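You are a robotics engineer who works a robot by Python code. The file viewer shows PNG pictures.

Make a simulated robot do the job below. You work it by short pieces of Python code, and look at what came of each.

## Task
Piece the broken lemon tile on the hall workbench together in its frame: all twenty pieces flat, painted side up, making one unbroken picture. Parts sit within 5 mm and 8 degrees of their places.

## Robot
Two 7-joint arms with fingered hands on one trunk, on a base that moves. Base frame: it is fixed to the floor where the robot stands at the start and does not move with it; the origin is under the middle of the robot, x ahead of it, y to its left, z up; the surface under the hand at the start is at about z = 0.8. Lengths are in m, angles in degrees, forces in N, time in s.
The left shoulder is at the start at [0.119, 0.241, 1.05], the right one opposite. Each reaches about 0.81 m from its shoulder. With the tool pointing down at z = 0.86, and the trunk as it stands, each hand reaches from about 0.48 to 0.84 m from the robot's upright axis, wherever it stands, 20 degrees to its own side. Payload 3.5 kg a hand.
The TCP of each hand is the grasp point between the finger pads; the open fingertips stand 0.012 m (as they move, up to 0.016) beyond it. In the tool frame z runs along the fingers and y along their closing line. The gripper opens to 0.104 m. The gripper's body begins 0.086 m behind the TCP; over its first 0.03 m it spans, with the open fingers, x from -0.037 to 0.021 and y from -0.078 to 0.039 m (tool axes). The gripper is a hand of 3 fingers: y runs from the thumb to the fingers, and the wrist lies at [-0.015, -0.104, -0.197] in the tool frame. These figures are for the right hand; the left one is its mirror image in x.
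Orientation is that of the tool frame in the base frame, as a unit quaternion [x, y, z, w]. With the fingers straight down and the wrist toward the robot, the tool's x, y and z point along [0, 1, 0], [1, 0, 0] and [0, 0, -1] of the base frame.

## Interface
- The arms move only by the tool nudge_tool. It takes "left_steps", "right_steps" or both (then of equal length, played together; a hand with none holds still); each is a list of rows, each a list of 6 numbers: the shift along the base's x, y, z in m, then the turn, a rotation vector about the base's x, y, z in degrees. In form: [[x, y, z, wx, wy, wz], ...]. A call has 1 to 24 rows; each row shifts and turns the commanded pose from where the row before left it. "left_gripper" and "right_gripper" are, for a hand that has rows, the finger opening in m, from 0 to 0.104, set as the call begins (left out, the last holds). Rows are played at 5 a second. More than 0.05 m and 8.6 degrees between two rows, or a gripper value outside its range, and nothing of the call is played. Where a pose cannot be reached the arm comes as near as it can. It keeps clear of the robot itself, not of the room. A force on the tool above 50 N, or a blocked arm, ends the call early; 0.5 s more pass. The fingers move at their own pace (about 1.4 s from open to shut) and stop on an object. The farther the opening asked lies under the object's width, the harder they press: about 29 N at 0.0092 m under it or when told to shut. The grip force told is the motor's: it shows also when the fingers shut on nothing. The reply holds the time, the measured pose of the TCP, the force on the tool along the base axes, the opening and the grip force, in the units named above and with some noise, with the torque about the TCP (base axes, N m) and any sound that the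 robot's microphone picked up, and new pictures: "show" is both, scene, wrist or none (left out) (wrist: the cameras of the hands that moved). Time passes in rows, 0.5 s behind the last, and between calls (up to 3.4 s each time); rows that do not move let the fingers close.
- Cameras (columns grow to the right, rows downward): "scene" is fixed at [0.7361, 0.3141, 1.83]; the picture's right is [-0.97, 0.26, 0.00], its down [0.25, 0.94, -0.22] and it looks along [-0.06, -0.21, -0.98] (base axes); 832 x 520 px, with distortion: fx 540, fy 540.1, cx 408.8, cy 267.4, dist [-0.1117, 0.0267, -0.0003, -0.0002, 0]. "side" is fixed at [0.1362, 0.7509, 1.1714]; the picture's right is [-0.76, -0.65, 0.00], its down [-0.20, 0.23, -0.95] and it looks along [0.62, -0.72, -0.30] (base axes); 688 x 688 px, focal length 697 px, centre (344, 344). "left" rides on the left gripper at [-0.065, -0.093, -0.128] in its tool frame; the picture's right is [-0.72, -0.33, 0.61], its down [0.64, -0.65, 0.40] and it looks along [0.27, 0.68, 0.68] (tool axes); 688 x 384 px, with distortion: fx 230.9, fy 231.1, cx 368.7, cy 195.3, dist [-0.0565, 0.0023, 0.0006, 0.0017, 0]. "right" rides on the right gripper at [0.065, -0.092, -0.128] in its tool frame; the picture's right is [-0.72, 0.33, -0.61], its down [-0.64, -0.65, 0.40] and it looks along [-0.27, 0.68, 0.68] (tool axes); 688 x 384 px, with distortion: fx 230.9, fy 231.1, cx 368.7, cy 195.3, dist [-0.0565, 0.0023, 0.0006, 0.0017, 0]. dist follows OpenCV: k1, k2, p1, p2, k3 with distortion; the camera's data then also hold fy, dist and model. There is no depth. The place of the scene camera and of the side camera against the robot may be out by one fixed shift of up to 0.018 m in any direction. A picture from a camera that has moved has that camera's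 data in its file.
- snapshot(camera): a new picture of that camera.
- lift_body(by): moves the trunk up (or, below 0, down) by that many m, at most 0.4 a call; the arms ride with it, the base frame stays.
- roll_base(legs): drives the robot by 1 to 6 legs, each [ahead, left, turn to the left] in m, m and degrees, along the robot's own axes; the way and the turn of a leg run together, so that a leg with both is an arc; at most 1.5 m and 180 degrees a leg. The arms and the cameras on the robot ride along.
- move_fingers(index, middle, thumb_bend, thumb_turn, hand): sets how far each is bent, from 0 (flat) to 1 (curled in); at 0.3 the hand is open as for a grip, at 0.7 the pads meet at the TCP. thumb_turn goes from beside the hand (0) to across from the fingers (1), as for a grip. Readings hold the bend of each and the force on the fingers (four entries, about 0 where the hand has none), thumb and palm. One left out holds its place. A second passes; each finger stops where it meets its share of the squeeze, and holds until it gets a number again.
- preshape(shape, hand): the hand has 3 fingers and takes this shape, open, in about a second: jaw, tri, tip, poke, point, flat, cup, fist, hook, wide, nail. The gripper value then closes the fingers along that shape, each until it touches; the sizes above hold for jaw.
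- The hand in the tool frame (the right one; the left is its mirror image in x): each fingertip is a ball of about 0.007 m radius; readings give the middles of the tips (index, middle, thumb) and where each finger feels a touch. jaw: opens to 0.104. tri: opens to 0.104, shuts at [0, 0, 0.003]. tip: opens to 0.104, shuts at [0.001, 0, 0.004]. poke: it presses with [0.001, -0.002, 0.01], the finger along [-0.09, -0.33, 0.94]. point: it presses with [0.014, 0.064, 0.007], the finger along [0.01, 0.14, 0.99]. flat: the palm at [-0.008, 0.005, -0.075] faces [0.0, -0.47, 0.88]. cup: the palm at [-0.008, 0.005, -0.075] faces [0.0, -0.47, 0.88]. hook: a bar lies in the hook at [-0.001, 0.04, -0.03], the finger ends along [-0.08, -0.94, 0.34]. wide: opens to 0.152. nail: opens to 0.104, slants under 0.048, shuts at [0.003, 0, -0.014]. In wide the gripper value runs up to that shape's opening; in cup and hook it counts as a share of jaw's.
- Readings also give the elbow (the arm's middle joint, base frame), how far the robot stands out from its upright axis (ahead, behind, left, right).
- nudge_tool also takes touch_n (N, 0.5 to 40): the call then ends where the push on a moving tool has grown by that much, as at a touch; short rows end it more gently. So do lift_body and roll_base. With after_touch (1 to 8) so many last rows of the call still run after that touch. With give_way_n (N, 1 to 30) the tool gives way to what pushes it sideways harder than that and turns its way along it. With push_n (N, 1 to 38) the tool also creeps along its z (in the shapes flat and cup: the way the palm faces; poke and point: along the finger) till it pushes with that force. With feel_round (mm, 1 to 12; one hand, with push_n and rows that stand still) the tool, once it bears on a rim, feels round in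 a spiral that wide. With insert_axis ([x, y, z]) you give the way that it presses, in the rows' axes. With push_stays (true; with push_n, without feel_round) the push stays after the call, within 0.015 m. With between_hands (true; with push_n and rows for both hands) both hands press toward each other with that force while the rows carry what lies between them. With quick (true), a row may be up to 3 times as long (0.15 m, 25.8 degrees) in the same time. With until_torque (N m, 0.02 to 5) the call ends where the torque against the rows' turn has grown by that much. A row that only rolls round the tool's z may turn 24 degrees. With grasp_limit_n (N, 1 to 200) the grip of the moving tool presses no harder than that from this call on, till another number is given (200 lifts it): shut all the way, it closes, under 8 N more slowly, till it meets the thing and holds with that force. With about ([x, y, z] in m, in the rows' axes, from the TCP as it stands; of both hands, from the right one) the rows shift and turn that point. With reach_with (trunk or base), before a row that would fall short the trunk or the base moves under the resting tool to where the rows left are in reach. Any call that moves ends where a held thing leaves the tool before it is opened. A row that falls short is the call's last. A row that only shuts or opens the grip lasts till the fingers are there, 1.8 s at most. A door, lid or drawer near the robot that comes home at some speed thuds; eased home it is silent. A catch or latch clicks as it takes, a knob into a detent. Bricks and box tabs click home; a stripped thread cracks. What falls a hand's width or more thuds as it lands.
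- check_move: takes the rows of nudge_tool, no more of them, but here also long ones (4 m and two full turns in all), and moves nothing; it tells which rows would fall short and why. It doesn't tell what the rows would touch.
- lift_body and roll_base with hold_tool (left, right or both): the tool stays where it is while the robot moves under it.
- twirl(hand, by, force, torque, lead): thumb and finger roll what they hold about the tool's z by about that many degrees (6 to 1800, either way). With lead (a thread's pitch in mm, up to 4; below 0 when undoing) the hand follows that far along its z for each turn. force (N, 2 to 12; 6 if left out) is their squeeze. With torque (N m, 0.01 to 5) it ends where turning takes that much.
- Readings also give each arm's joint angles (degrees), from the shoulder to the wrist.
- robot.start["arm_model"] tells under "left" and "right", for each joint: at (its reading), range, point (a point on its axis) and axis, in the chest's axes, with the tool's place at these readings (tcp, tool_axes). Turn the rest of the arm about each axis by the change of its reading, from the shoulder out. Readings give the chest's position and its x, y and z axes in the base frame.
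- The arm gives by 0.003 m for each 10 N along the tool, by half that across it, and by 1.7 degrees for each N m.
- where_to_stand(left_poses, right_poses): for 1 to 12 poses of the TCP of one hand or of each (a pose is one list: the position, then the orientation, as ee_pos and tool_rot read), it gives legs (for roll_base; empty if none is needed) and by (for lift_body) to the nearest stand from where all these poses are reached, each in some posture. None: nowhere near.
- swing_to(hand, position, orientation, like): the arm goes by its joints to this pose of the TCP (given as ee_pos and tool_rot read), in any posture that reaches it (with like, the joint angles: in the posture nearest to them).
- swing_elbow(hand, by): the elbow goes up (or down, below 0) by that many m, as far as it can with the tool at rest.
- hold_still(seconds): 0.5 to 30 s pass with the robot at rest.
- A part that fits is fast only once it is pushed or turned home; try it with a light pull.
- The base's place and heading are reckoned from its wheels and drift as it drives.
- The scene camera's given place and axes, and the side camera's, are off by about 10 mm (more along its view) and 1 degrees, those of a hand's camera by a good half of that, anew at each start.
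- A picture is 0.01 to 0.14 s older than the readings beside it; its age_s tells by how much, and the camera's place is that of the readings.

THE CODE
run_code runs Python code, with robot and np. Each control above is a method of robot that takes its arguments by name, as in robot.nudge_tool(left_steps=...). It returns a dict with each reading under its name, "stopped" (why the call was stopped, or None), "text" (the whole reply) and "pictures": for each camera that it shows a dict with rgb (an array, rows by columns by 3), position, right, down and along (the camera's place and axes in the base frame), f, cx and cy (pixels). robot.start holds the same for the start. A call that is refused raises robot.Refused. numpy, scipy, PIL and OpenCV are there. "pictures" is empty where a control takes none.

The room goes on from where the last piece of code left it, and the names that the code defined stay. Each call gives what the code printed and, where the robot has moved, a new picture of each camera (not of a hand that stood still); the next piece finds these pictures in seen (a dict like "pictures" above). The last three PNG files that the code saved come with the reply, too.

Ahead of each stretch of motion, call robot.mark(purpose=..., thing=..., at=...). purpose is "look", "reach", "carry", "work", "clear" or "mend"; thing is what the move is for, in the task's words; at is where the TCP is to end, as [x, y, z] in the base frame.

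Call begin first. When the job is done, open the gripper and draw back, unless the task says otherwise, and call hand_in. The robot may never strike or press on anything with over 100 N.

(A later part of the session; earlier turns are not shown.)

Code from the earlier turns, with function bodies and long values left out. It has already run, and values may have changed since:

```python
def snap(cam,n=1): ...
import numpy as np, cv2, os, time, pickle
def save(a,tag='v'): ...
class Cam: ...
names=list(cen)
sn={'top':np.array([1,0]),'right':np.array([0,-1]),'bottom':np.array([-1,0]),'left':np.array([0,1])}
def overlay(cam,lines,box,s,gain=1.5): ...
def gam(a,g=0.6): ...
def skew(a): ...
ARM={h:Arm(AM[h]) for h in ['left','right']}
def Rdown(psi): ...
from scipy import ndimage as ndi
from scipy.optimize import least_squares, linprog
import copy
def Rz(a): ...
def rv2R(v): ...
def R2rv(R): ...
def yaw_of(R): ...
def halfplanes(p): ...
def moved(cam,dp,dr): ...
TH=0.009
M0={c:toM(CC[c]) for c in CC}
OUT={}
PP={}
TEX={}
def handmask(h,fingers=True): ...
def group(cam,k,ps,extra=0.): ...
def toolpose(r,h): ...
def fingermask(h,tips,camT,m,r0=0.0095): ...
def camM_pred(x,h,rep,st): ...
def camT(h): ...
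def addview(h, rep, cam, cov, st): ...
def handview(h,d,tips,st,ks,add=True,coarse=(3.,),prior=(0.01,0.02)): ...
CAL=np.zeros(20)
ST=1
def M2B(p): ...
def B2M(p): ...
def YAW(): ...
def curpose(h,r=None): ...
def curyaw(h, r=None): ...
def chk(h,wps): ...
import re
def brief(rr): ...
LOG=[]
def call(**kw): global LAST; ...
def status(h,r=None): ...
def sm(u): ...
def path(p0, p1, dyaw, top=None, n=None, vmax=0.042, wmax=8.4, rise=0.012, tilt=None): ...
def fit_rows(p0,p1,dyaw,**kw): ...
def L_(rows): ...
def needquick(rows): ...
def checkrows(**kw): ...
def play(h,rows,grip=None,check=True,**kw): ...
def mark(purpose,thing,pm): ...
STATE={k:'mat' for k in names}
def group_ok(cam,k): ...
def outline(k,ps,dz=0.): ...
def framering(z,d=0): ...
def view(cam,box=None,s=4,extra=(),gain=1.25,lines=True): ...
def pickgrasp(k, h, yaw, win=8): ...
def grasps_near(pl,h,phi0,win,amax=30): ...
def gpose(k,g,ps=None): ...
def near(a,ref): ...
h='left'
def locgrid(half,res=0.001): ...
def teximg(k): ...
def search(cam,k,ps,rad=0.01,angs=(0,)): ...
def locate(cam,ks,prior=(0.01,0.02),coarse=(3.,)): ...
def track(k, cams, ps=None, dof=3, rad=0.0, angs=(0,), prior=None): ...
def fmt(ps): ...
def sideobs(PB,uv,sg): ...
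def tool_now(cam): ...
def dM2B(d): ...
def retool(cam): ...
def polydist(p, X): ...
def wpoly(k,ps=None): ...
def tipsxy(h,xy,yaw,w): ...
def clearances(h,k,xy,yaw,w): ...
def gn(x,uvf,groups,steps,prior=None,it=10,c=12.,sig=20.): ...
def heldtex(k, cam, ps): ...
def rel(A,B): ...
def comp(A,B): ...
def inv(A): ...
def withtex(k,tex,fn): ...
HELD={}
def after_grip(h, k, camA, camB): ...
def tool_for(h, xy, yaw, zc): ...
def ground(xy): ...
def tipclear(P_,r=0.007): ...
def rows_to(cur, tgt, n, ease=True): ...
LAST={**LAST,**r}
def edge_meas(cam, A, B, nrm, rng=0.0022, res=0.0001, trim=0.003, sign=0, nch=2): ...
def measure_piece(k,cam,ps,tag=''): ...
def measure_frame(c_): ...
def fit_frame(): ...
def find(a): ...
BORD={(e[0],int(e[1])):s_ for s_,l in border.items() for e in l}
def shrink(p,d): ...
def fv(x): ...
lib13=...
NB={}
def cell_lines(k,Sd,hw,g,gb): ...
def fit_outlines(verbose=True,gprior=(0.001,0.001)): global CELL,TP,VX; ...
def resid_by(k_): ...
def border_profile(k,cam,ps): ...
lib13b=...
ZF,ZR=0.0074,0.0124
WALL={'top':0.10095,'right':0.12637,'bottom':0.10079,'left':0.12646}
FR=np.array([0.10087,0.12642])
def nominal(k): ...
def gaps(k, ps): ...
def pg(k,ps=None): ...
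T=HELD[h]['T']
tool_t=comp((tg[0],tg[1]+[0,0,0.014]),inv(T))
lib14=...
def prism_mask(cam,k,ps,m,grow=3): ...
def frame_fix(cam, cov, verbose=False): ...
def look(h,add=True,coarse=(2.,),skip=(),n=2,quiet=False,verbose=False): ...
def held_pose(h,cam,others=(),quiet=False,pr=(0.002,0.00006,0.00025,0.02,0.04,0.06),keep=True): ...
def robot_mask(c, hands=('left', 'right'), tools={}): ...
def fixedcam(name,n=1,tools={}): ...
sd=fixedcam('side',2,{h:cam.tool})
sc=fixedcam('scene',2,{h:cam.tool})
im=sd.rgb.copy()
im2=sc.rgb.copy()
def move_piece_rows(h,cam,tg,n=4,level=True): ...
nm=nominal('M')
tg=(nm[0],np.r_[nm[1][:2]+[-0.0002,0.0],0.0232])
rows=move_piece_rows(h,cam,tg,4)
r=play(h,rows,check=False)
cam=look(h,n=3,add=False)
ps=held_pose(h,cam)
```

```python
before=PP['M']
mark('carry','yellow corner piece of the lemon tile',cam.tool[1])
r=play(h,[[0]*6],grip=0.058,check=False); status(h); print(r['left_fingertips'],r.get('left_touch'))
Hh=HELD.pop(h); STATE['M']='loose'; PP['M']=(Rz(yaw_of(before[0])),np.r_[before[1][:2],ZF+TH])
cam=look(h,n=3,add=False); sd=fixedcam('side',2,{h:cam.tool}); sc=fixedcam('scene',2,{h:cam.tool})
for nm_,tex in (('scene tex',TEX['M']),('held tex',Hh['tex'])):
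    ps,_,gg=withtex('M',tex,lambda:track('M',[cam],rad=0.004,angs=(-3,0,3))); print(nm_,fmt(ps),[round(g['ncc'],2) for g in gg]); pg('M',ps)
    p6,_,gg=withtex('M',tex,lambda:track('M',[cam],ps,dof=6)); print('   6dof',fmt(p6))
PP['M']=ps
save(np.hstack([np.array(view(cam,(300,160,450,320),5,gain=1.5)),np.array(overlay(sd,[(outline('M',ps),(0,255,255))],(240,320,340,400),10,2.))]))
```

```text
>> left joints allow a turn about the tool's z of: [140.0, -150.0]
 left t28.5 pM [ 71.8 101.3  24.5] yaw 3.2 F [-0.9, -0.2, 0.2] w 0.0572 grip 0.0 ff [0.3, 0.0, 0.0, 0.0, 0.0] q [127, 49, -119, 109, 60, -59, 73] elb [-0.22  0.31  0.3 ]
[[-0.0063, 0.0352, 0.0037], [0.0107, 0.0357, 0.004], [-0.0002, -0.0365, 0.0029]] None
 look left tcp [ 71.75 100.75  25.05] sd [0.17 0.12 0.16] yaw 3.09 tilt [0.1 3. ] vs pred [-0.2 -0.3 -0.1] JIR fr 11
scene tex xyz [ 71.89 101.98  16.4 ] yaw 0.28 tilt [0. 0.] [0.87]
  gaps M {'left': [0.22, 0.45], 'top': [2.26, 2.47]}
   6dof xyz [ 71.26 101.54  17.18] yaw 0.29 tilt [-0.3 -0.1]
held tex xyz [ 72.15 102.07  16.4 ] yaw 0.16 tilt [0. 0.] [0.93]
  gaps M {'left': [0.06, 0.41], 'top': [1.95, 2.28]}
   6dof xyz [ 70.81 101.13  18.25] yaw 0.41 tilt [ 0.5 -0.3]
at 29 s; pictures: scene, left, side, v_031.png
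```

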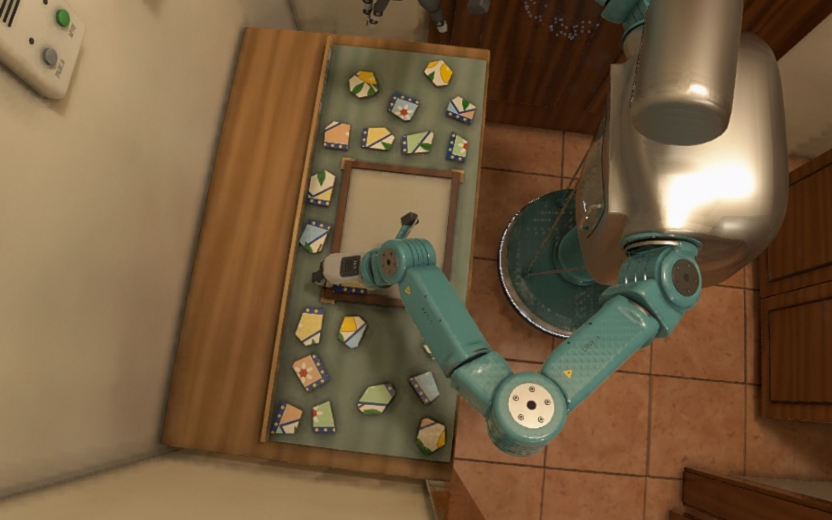

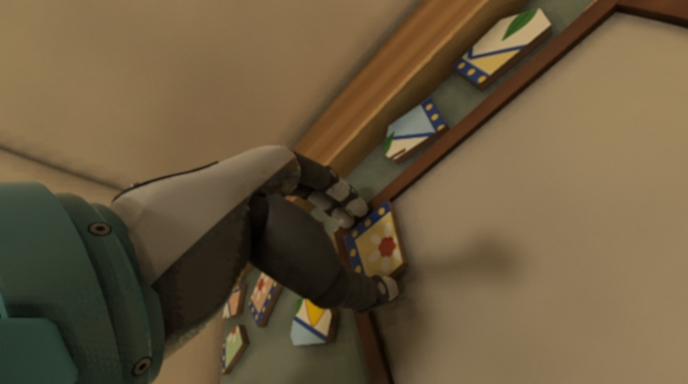

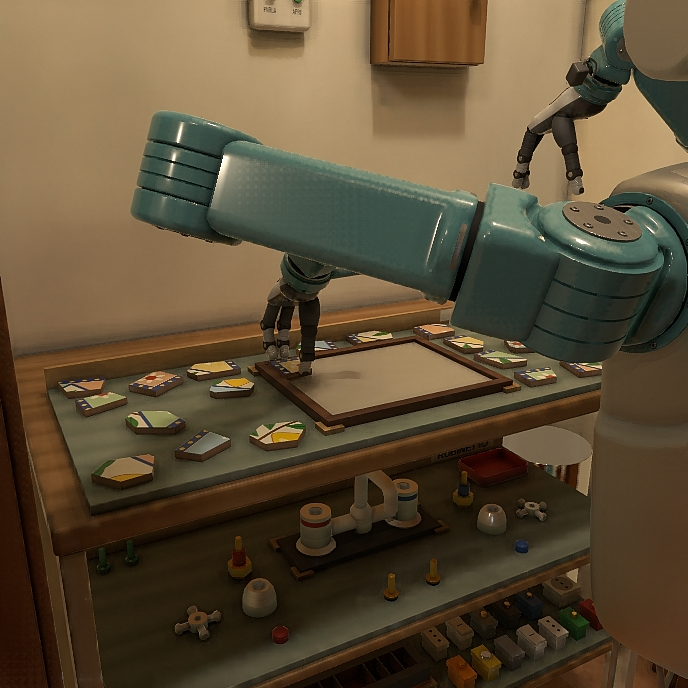

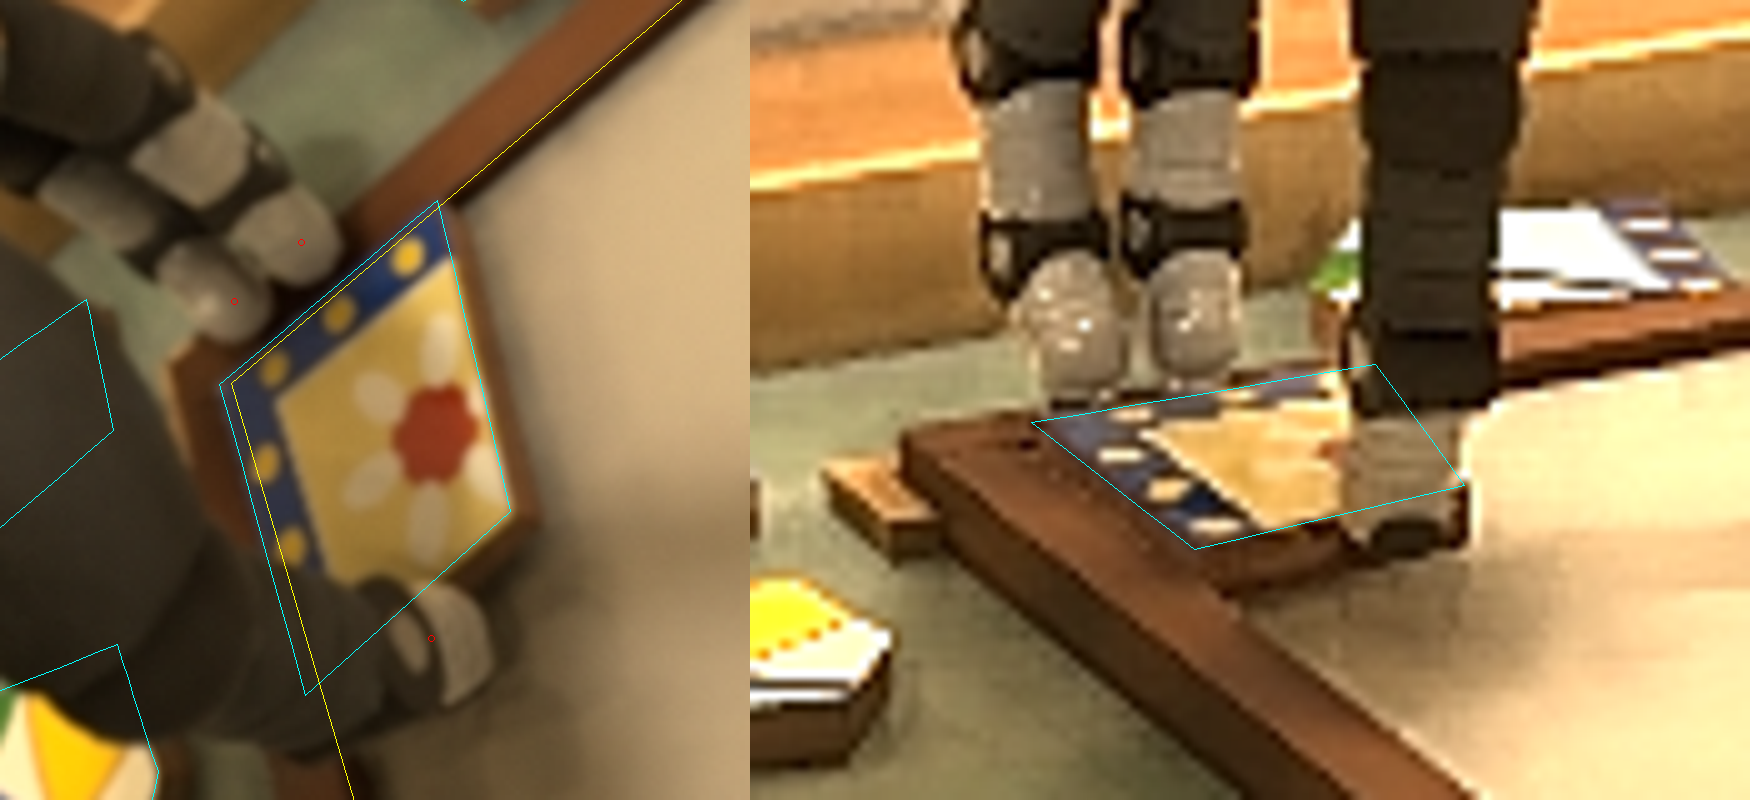

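```python
mark('work','yellow corner piece of the lemon tile',cam.tool[1]+[0.002,0.001,0.003])
p,y=tool_now(cam); t1=(Rdown(np.radians(y)),np.r_[PP['M'][1][:2]+[0.0005,-0.0015],0.0325])
r=play(h,rows_to(cam.tool,t1,2),check=False)
d=dM2B([0.0036,0.0014,0])
rows=[[0]*6]+[[0,0,-0.0015,0,0,0]]*6+[[0,0,-0.0004,0,0,0]]+[[d[0]/3,d[1]/3,0,0,0,0]]*3
r=play(h,rows,grip=0.026,touch_n=2.5,after_touch=4,check=False); status(h); print(r['left_fingertips'],r.get('left_touch'))
cam=look(h,n=3,add=False); sd=fixedcam('side',2,{h:cam.tool})
ps,_,gg=track('M',[cam],rad=0.004,angs=(-3,0,3)); print(fmt(ps),[round(g['ncc'],2) for g in gg]); pg('M',ps); PP['M']=ps
save(np.hstack([np.array(view(cam,(300,160,450,320),5,gain=1.5)),np.array(overlay(sd,[(outline('M',ps),(0,255,255))],(240,320,340,400),10,2.))]))
```

```text
>> left joints allow a turn about the tool's z of: [140.0, -150.0]
  >> left joints allow a turn about the tool's z of: [140.0, -140.0] / a touch in row 5; it went on from row 8
 left t32.5 pM [ 77.1 102.9  30.3] yaw 3.2 F [0.1, -0.3, 0.8] w 0.0259 grip 0.1 ff [0.1, 0.0, 0.0, 0.0, 0.3] q [127, 51, -118, 108, 62, -57, 71] elb [-0.22  0.31  0.3 ]
[[-0.006, 0.0197, 0.0041], [0.0108, 0.0198, 0.0042], [-0.0003, -0.0214, 0.0024]] [None, None, [-0.0031, -0.0239, 0.0118]]
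 look left tcp [ 77.01 101.83  29.08] sd [0.1  0.11 0.09] yaw 3.10 tilt [ 0.2 -0.2] vs pred [-1.6 -0.7  0.6] JLIOS fr 11
xyz [ 71.85 101.73  16.4 ] yaw 0.46 tilt [0. 0.] [0.76]
  gaps M {'left': [0.57, 0.61], 'top': [2.38, 2.42]}
at 33 s; pictures: scene, left, side, v_032.png
```

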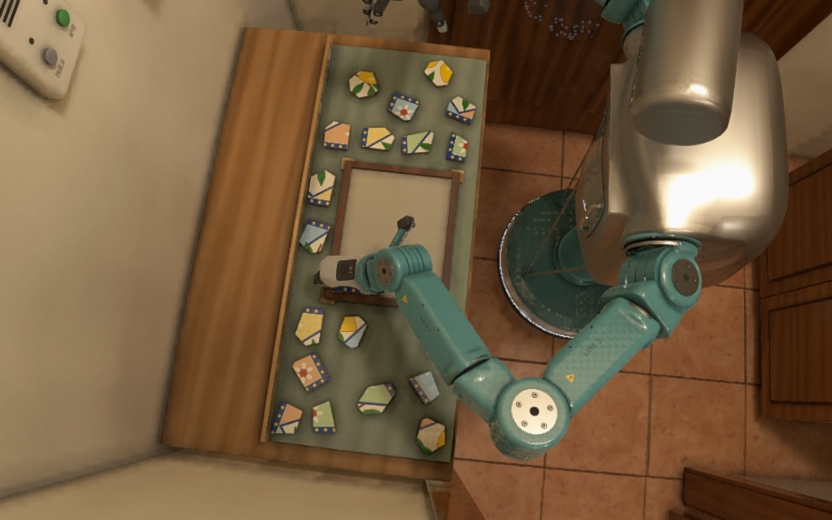

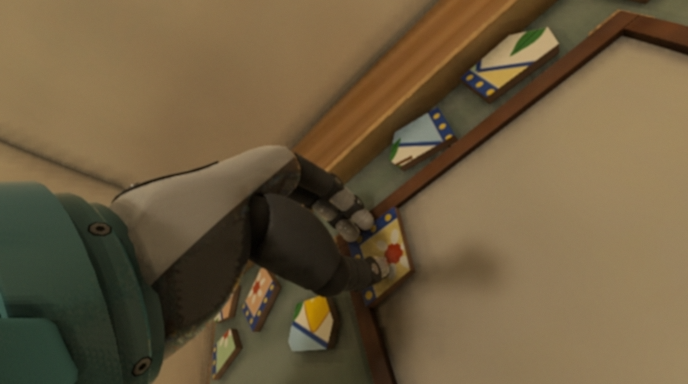

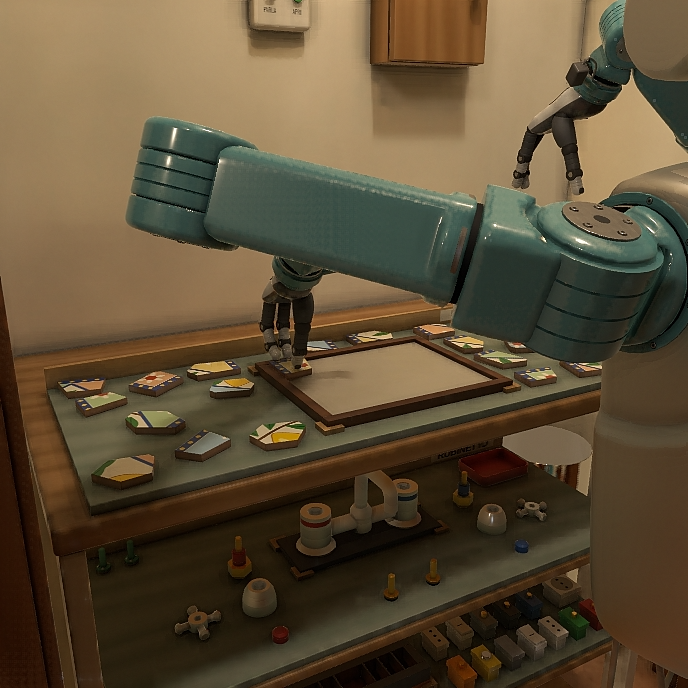

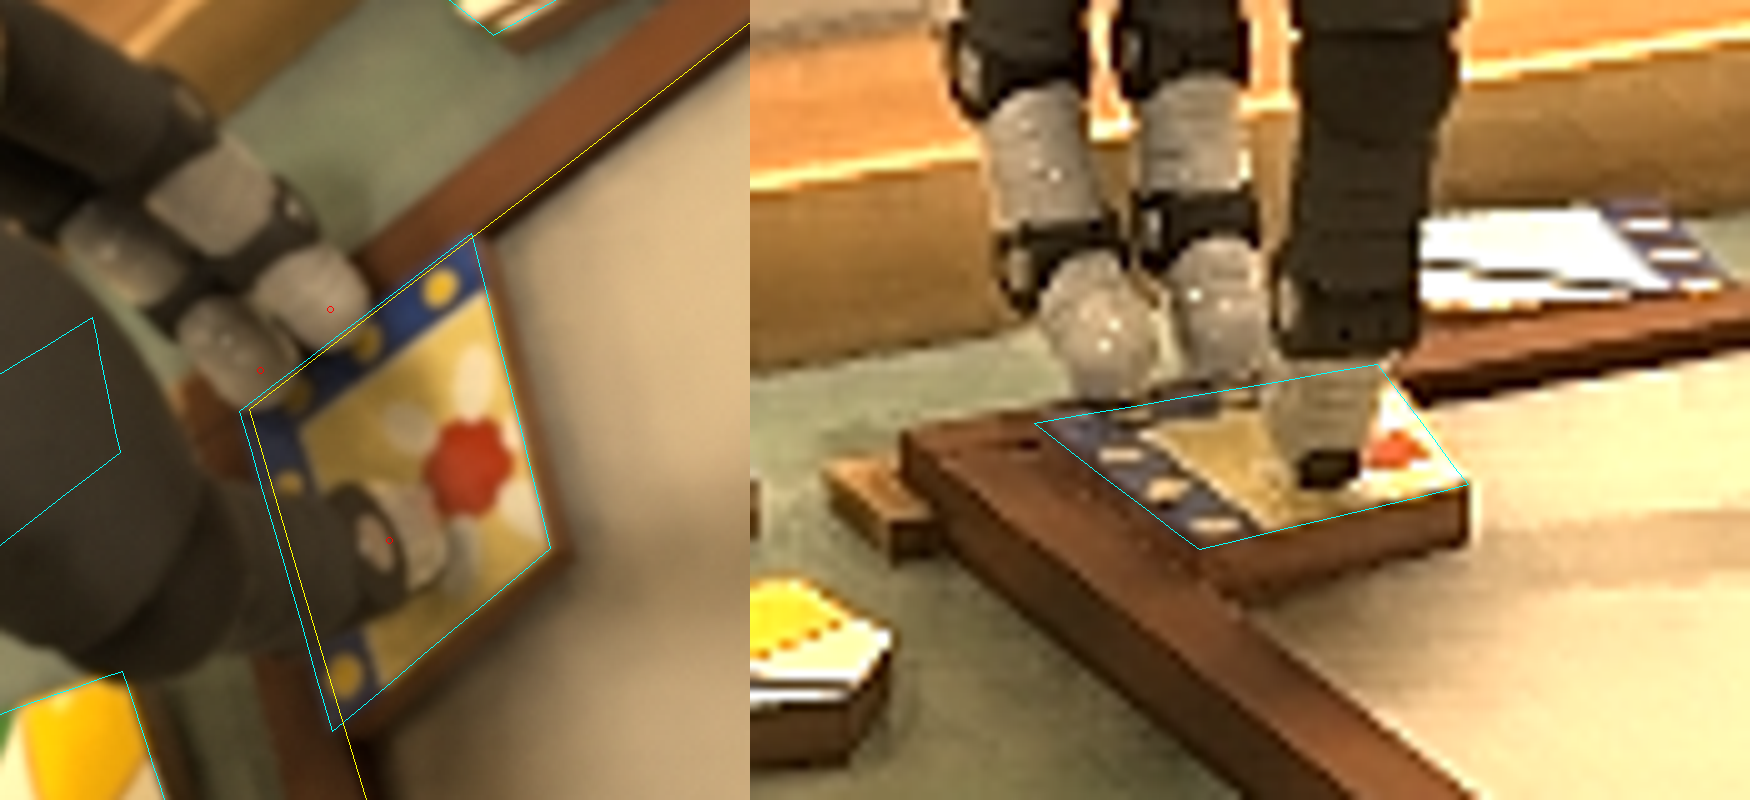

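```python
d=dM2B([0.0036,0.0014,0])
rows=[[0]*6]*2+[[d[0]/4,d[1]/4,0,0,0,0]]*4
r=play(h,rows,grip=0.016,push_n=4,check=False); status(h); print(r['left_fingertips'],r.get('left_touch'))
cam=look(h,n=3,add=False); sd=fixedcam('side',2,{h:cam.tool})
ps,_,gg=track('M',[cam],rad=0.004,angs=(-3,0,3)); print(fmt(ps),[round(g['ncc'],2) for g in gg]); pg('M',ps); PP['M']=ps
save(np.hstack([np.array(view(cam,(300,160,450,320),5,gain=1.5)),np.array(overlay(sd,[(outline('M',ps),(0,255,255)),(outline('M',ps,-TH),(255,0,0))],(240,320,340,400),10,2.))]))
```

```text
>> left joints allow a turn about the tool's z of: [130.0, -140.0]
 left t34.4 pM [ 82.  101.7  27.9] yaw 3.2 F [1.2, -0.8, 5.0] w 0.0173 grip 0.0 ff [0.1, 0.0, 0.0, 0.1, 5.1] q [126, 50, -118, 106, 62, -56, 70] elb [-0.22  0.31  0.3 ]
[[-0.0062, 0.0161, 0.0043], [0.0111, 0.0153, 0.004], [0.0003, -0.0158, 0.0033]] [None, None, [-0.0046, -0.0189, 0.0114]]
 look left tcp [ 81.72 102.37  28.68] sd [0.09 0.12 0.08] yaw 3.10 tilt [ 0.4 -0.4] vs pred [ 0.2 -0.6  0.6] JLIOS fr 10
xyz [ 71.63 101.86  16.4 ] yaw 0.38 tilt [0. 0.] [0.76]
  gaps M {'left': [0.39, 0.52], 'top': [2.56, 2.68]}
at 34 s; pictures: scene, left, side, v_033.png
```

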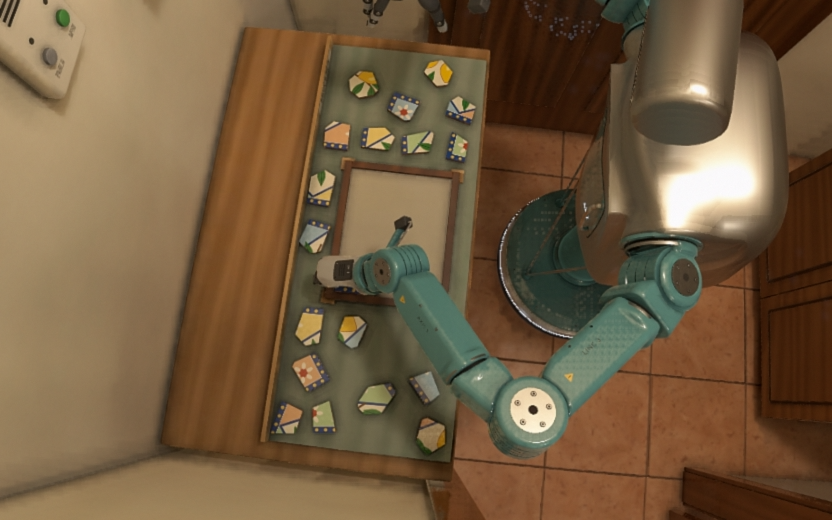

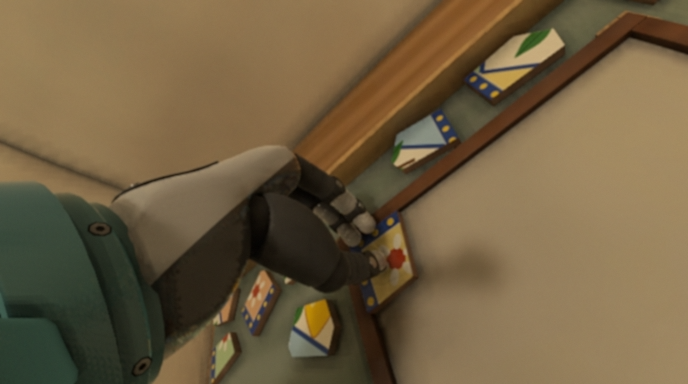

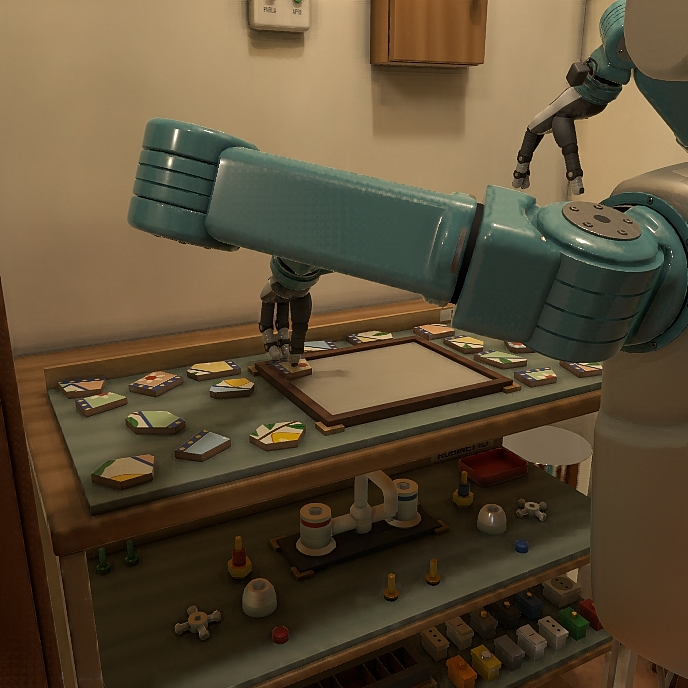

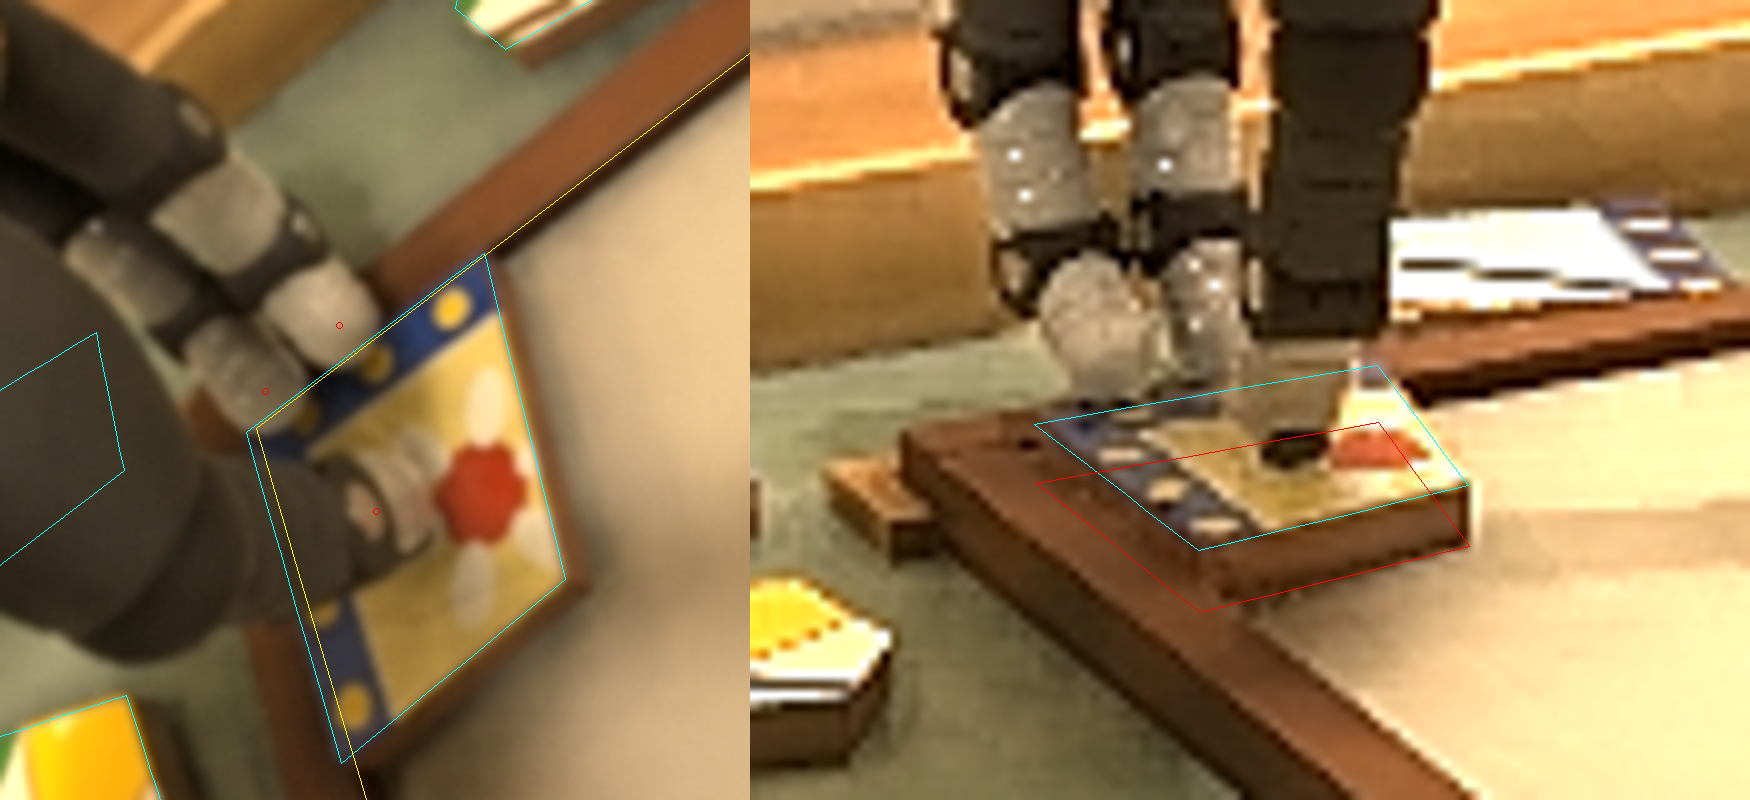

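```python
def Rtool(yaw,pitch=0.,roll=0.):
    # pitch>0 lowers the thumb side; roll>0 lowers the tool's +x side
    return Rdown(np.radians(yaw))@rv2R([np.radians(-pitch),0,0])@rv2R([0,np.radians(-roll),0])
print((Rtool(0,4)@[0,-0.038,0]).round(4),(Rtool(0,0,4)@[0.01,0,0]).round(4))
t1=(Rtool(3,1),np.r_[0.075,0.1012,0.0325]); t2=(Rtool(3,4),np.r_[0.0715,0.1005,0.0245])
rows=np.vstack([rows_to(cam.tool,(cam.tool[0],cam.tool[1]+[0,0,0.003]),1),rows_to((cam.tool[0],cam.tool[1]+[0,0,0.003]),t1,2),rows_to(t1,t2,3)])
mark('work','yellow corner piece of the lemon tile',[0.080,0.103,0.0245])
r=play(h,rows,grip=0.060,check=False); status(h)
d=dM2B([0.001,0.00025,0])
rows=[np.r_[d*1.5,0,0,0]]*2+[np.r_[d,0,0,0]]*9+[np.r_[-d*2,0,0,0]+[0,0,0.001,0,0,0],[0,0,0.006,0,0,0],[0,0,0.009,0,0,0]]
r=play(h,rows,touch_n=3,after_touch=3,check=False); status(h)
cam=look(h,n=3,add=False); sd=fixedcam('side',2,{h:cam.tool})
ps,_,gg=track('M',[cam],rad=0.004,angs=(-3,0,3)); print(fmt(ps),[round(g['ncc'],2) for g in gg]); pg('M',ps); PP['M']=ps
save(np.hstack([np.array(view(cam,(300,160,450,320),5,gain=1.5)),np.array(overlay(sd,[(outline('M',ps),(0,255,255)),(outline('M',ps,-TH),(255,0,0))],(240,320,340,400),10,2.))]))
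```

```text
[-0.0379  0.     -0.0027] [ 0.      0.01   -0.0007]
  >> left joints allow a turn about the tool's z of: [190.0, -150.0]
 left t36.0 pM [ 71.2 101.7  23. ] yaw 3.1 F [-0.3, -0.3, 1.3] w 0.0628 grip 0.1 ff [0.0, 0.4, 0.0, 0.0, 0.0] q [125, 52, -118, 112, 54, -58, 76] elb [-0.22  0.32  0.29]
  >> left joints allow a turn about the tool's z of: [150.0, -150.0] / a touch in row 12; it went on from row 13
 left t39.8 pM [ 80.3 104.2  37. ] yaw 3.2 F [-4.5, 0.3, 0.6] w 0.0588 grip 0.0 ff [0.1, 0.0, 0.0, 0.0, 3.9] q [126, 52, -117, 110, 57, -58, 73] elb [-0.22  0.32  0.29]
 look left tcp [ 80.11 104.81  37.47] sd [0.16 0.17 0.16] yaw 3.08 tilt [3.7 0.5] vs pred [-0.5 -1.8  0.8] JISR fr 10
xyz [ 79.02 103.15  16.4 ] yaw 1.34 tilt [0. 0.] [0.14]
  gaps M {'left': [-0.37, -1.21], 'top': [-4.42, -5.2]}
at 40 s; pictures: scene, left, side, v_034.png
```

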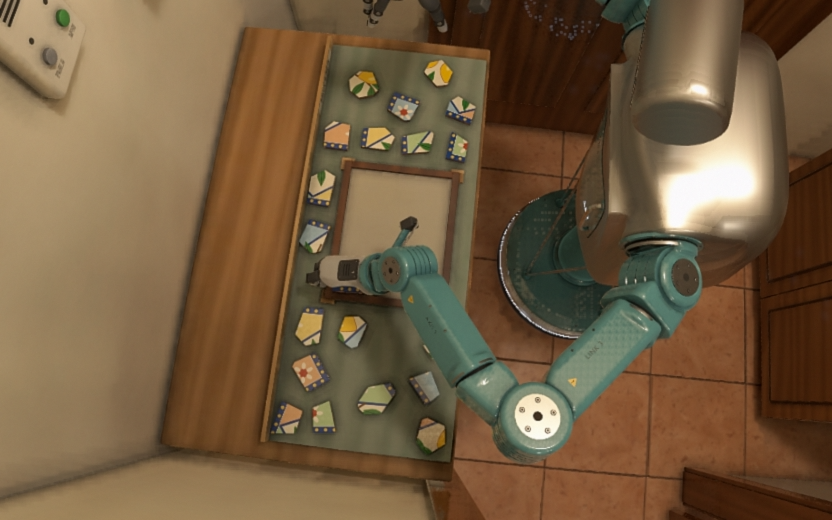

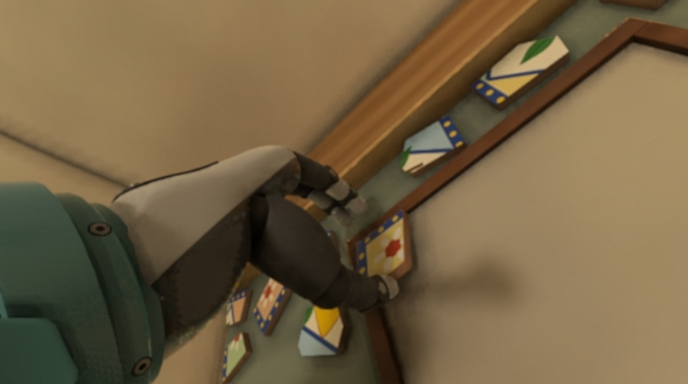

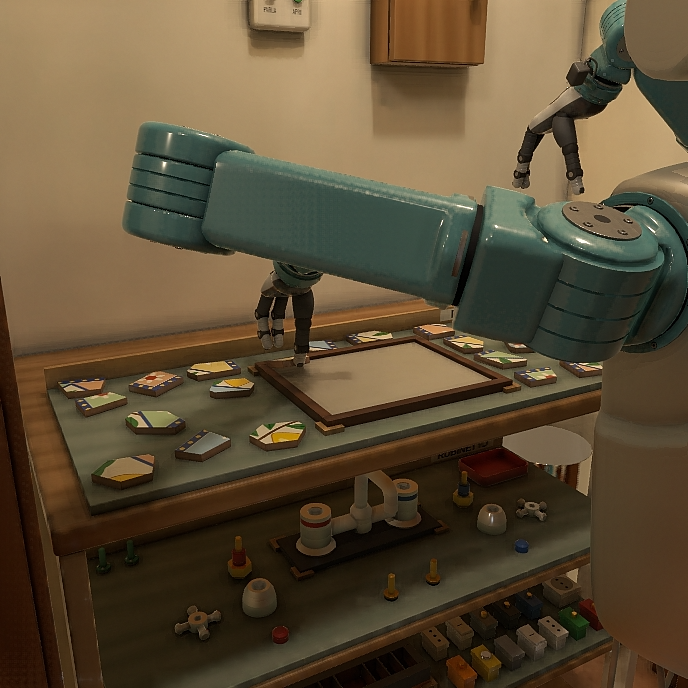

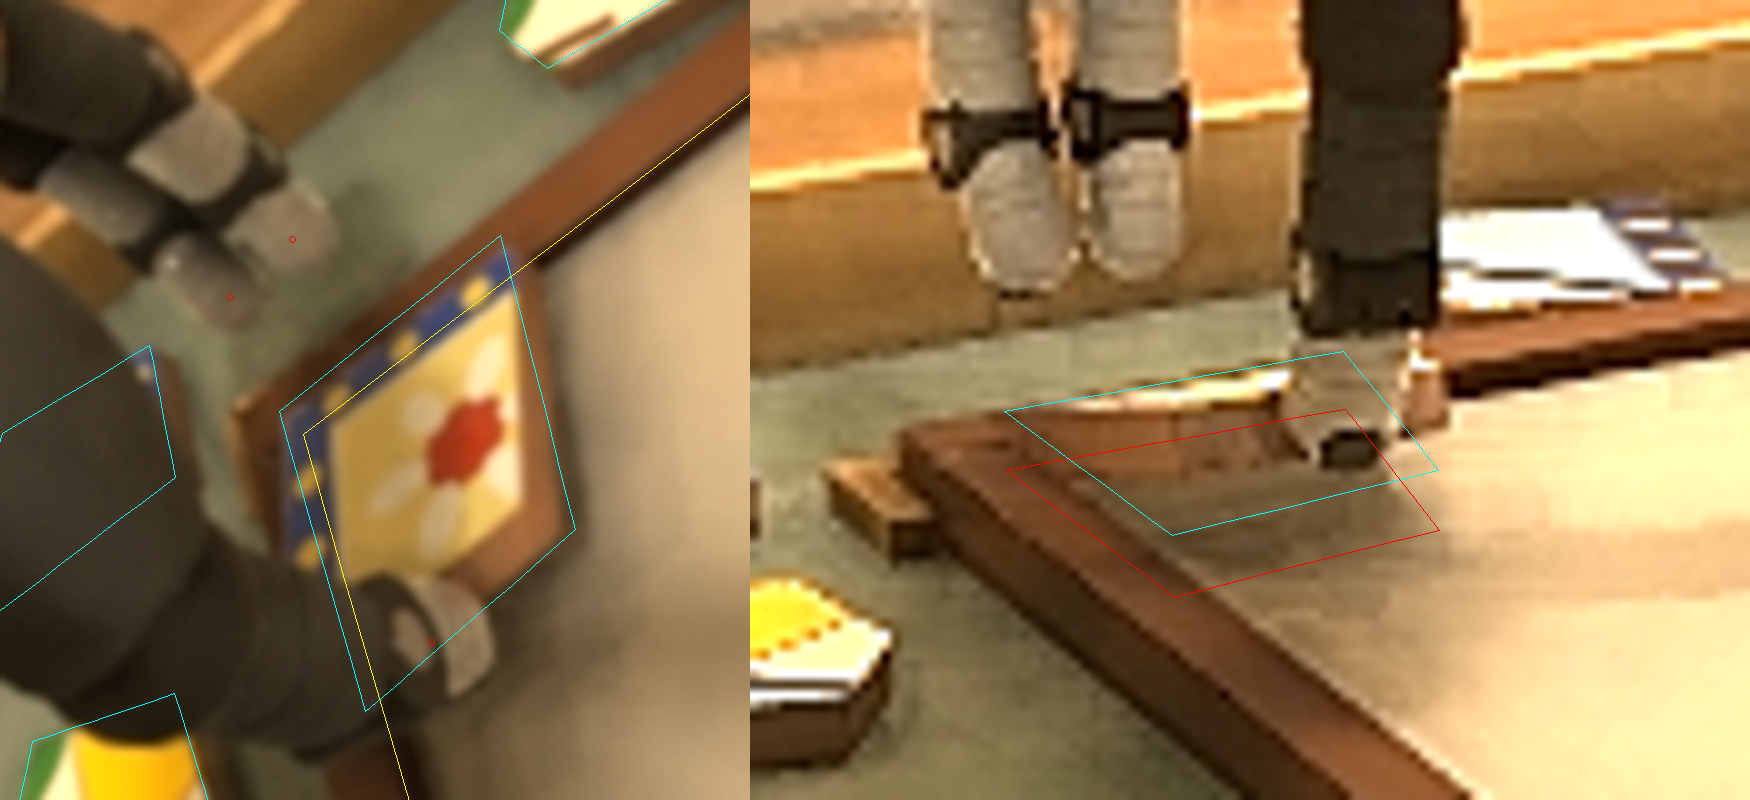

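```python
mark('mend','yellow corner piece of the lemon tile',[0.074,0.103,0.024])
d=dM2B([0.001,0.0002,0])
rows=[[0,0,-0.004,0,0,0],[0,0,-0.004,0,0,0],[0,0,-0.004,0,0,0],[0,0,-0.002,0,0,0],[0]*6,np.r_[-d*2,0,0,0],np.r_[-d*3,0,0,0]]
r=play(h,rows,check=False); status(h)
PP['M']=(nominal('M')[0],nominal('M')[1]+[0.0005,0.0005,0])
cam=look(h,n=3,add=False); sd=fixedcam('side',2,{h:cam.tool})
ps,_,gg=track('M',[cam],rad=0.004,angs=(-3,0,3)); print(fmt(ps),[round(g['ncc'],2) for g in gg]); pg('M',ps); PP['M']=ps
p6,_,gg=track('M',[cam],ps,dof=6); print('   6dof',fmt(p6))
save(np.hstack([np.array(view(cam,(300,160,450,320),5,gain=1.5)),np.array(overlay(sd,[(outline('M',ps),(0,255,255)),(outline('M',ps,-TH),(255,0,0))],(240,320,340,400),10,2.))]))
```

```text
>> left joints allow a turn about the tool's z of: [160.0, -140.0]
 left t41.6 pM [ 76.1 104.6  22.5] yaw 3.1 F [-3.4, 1.2, 0.7] w 0.0594 grip 0.0 ff [0.0, 0.1, 0.0, 0.0, 3.0] q [124, 52, -117, 111, 54, -58, 75] elb [-0.22  0.32  0.29]
 look left tcp [ 75.91 103.58  22.69] sd [0.35 0.18 0.39] yaw 3.07 tilt [3.7 0.6] vs pred [-1.4 -0.8 -0. ] JI fr 9
xyz [ 75.73 102.65  16.4 ] yaw -0.02 tilt [0. 0.] [0.87]
  gaps M {'left': [-0.62, -0.09], 'top': [-1.71, -1.21]}
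   6dof xyz [ 75.6  102.55  16.7 ] yaw 0.18 tilt [ 0.9 -0.2]
at 42 s; pictures: scene, left, side, v_035.png
```

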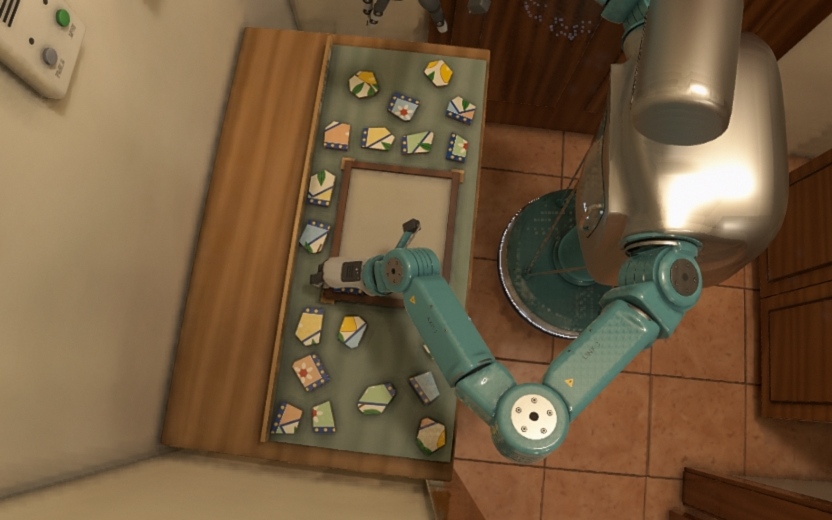

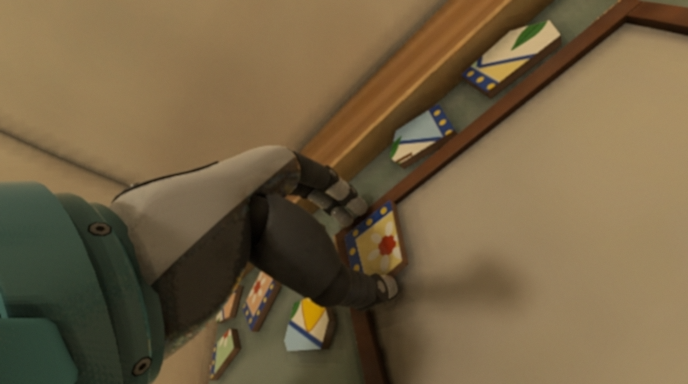

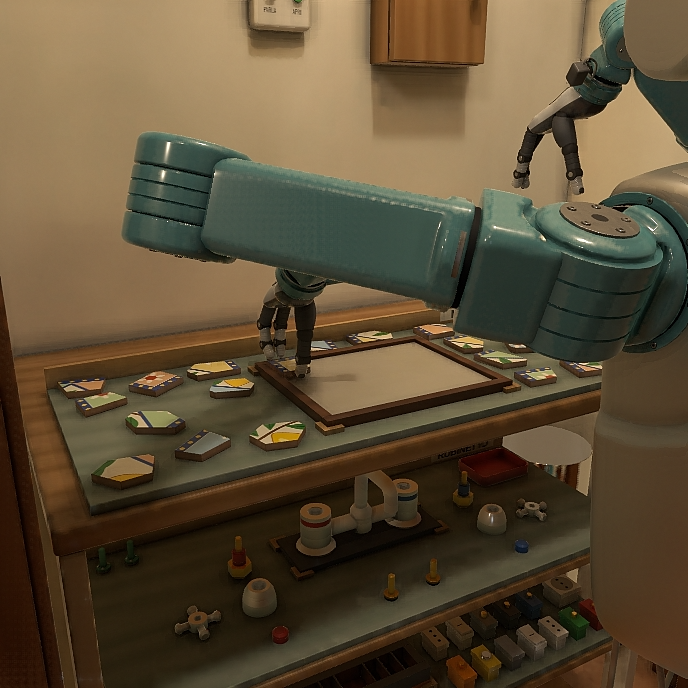

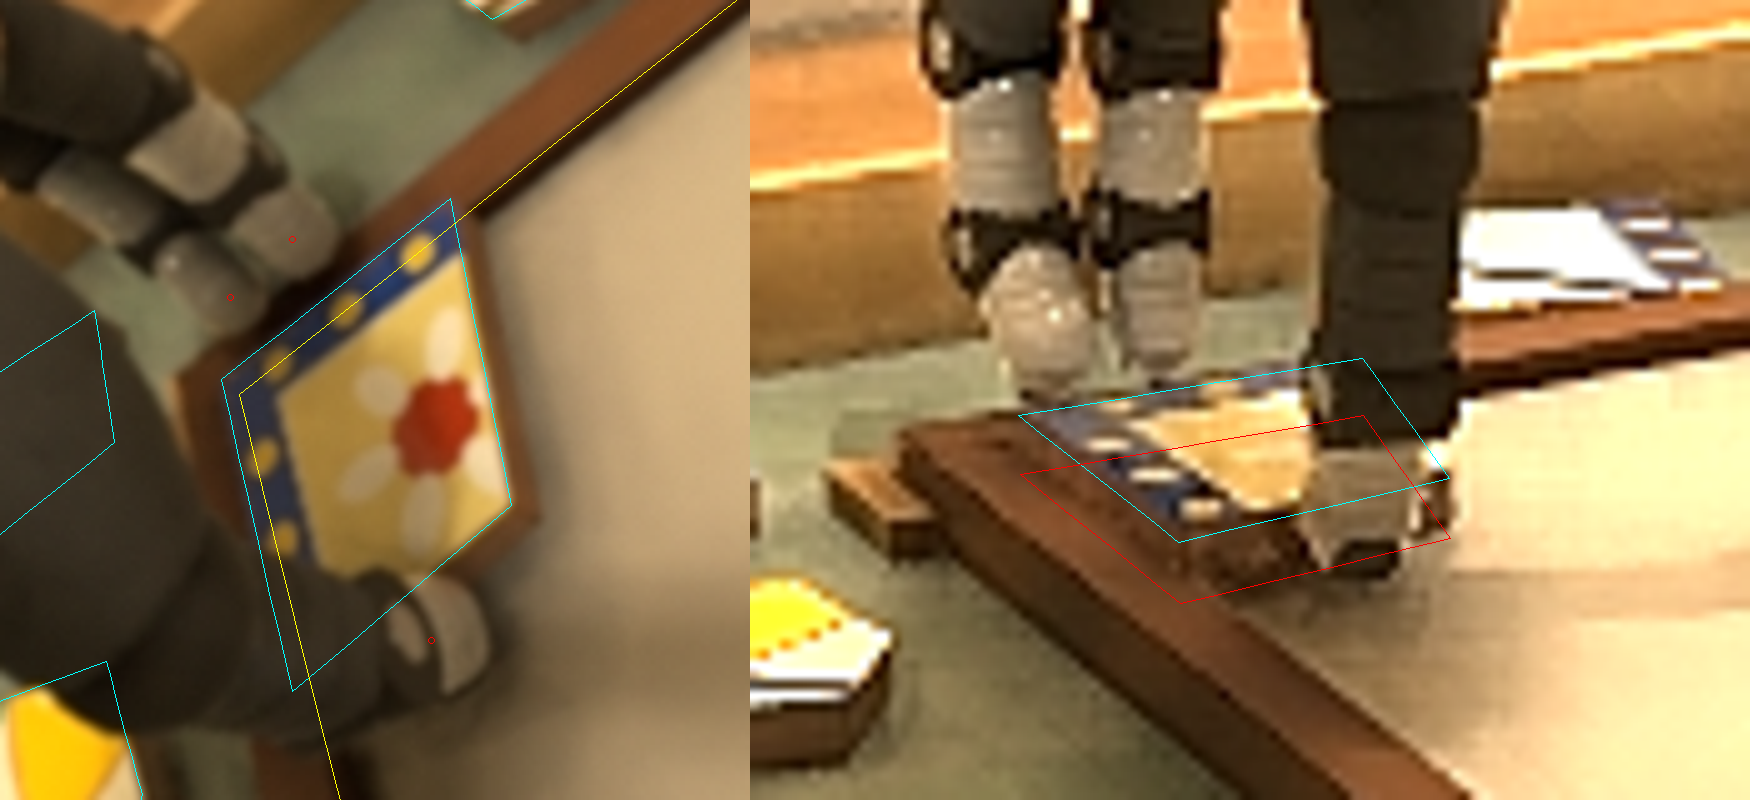

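```python
for kw,t in LOG[-4:]:
    print([l for l in t.split('\n') if re.match(r'left_(ee_pos|bend|fingertips|touch|finger f|gripper_w|moment)',l)])
p6,_,gg=track('M',[cam,sd],ps,dof=6); print('   6dof',fmt(p6),[round(g['ncc'],2) for g in gg])
print((comp(inv(cam.tool),p6)[1]*1e3).round(1)); print(((outline('M',p6)-cam.tool[1])@cam.tool[0]*1e3).round(1))
```

```text
['left_ee_pos: [0.7864, 0.0982, 0.8411]', 'left_moment: [-0.01, 0.07, 0.02]', 'left_gripper_width: 0.0173', 'left_bend: [0.62, 0.64, 0.63, 1.0]', 'left_finger forces: [0.1, 0.0, 0.0, 0.1, 5.1, 0.0]', 'left_fingertips: [[-0.0062, 0.0161, 0.0043], [0.0111, 0.0153, 0.004], [0.0003, -0.0158, 0.0033]]', 'left_touch: [-, -, [-0.0046, -0.0189, 0.0114]]']
['left_ee_pos: [0.7764, 0.1022, 0.8362]', 'left_moment: [-0.01, -0.03, 0.0]', 'left_gripper_width: 0.0628', 'left_bend: [0.47, 0.47, 0.45, 1.0]', 'left_finger forces: [0.0, 0.4, 0.0, 0.0, 0.0, 0.0]', 'left_fingertips: [[-0.0049, 0.0373, 0.0038], [0.0111, 0.037, 0.004], [0.0004, -0.0379, 0.003]]', 'left_touch: [-, [0.0064, 0.0363, 0.012], -]']
['left_ee_pos: [0.7857, 0.1012, 0.8501]', 'left_moment: [0.03, 0.1, -0.01]', 'left_gripper_width: 0.0588', 'left_bend: [0.47, 0.47, 0.49, 1.0]', 'left_finger forces: [0.1, 0.0, 0.0, 0.0, 3.9, 0.0]', 'left_fingertips: [[-0.0049, 0.0373, 0.0038], [0.0111, 0.037, 0.004], [0.0001, -0.037, 0.0029]]', 'left_touch: [-, -, [-0.0001, -0.0309, 0.0046]]']
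['left_ee_pos: [0.782, 0.1031, 0.8357]', 'left_moment: [0.05, 0.06, 0.01]', 'left_gripper_width: 0.0594', 'left_bend: [0.47, 0.47, 0.47, 1.0]', 'left_finger forces: [0.0, 0.1, 0.0, 0.0, 3.0, 0.0]', 'left_fingertips: [[-0.0049, 0.0373, 0.0038], [0.0111, 0.037, 0.004], [0.0001, -0.0366, 0.0031]]', 'left_touch: [-, -, [0.0013, -0.0303, 0.0039]]']
   6dof xyz [ 74.9  102.14  17.76] yaw 0.32 tilt [ 1.5 -0.6] [0.87, 0.78]
[-1.4 -1.4  4.8]
[[-19.2 -28.1   2.6]
 [ 24.5 -31.2   2. ]
 [ 21.2  26.5   7.2]
 [-32.9  23.4   7.3]
 [-19.2 -28.1   2.6]]
at 42 s; pictures: none, as the robot has not moved
```

```python
mark('clear','yellow corner piece of the lemon tile',[0.076,0.104,0.045])
rows=np.vstack([[[0]*6],rows_to(cam.tool,(Rtool(3,0),np.r_[0.0755,0.104,0.045]),3)])
r=play(h,rows,grip=0.072,check=False); status(h)
cam=look(h,n=3,add=False); sd=fixedcam('side',2,{h:cam.tool}); sc=fixedcam('scene',2,{h:cam.tool})
ps,_,gg=track('M',[cam],rad=0.004,angs=(-3,0,3)); print(fmt(ps),[round(g['ncc'],2) for g in gg]); pg('M',ps); PP['M']=ps
p6,_,gg=track('M',[cam,sd,sc],ps,dof=6); print('   6dof',fmt(p6),[round(g['ncc'],2) for g in gg])
save(np.hstack([np.array(view(cam,(320,180,470,340),5,gain=1.5)),np.array(overlay(sd,[(outline('M',ps),(0,255,255)),(outline('M',ps,-TH),(255,0,0))],(240,320,340,400),10,2.))]))
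```

```text
>> left joints allow a turn about the tool's z of: [140.0, -150.0]
 left t43.3 pM [ 76.4 105.4  45.2] yaw 2.7 F [0.1, -0.6, 0.3] w 0.0733 grip 0.0 ff [0.0, 0.0, 0.1, 0.1, 0.0] q [127, 52, -115, 108, 64, -59, 67] elb [-0.22  0.31  0.3 ]
 look left tcp [ 76.22 104.74  46.12] sd [0.16 0.13 0.14] yaw 2.65 tilt [ 0.1 -0.1] vs pred [-1.3 -0.7  0.4] JISR fr 12
xyz [ 75.03 102.31  16.4 ] yaw 0.35 tilt [0. 0.] [0.9]
  gaps M {'left': [-0.08, 0.09], 'top': [-0.85, -0.7]}
   6dof xyz [ 74.63 102.08  17.13] yaw 0.27 tilt [ 0.  -0.1] [0.9, 0.78]
at 43 s; pictures: scene, left, side, v_036.png
```

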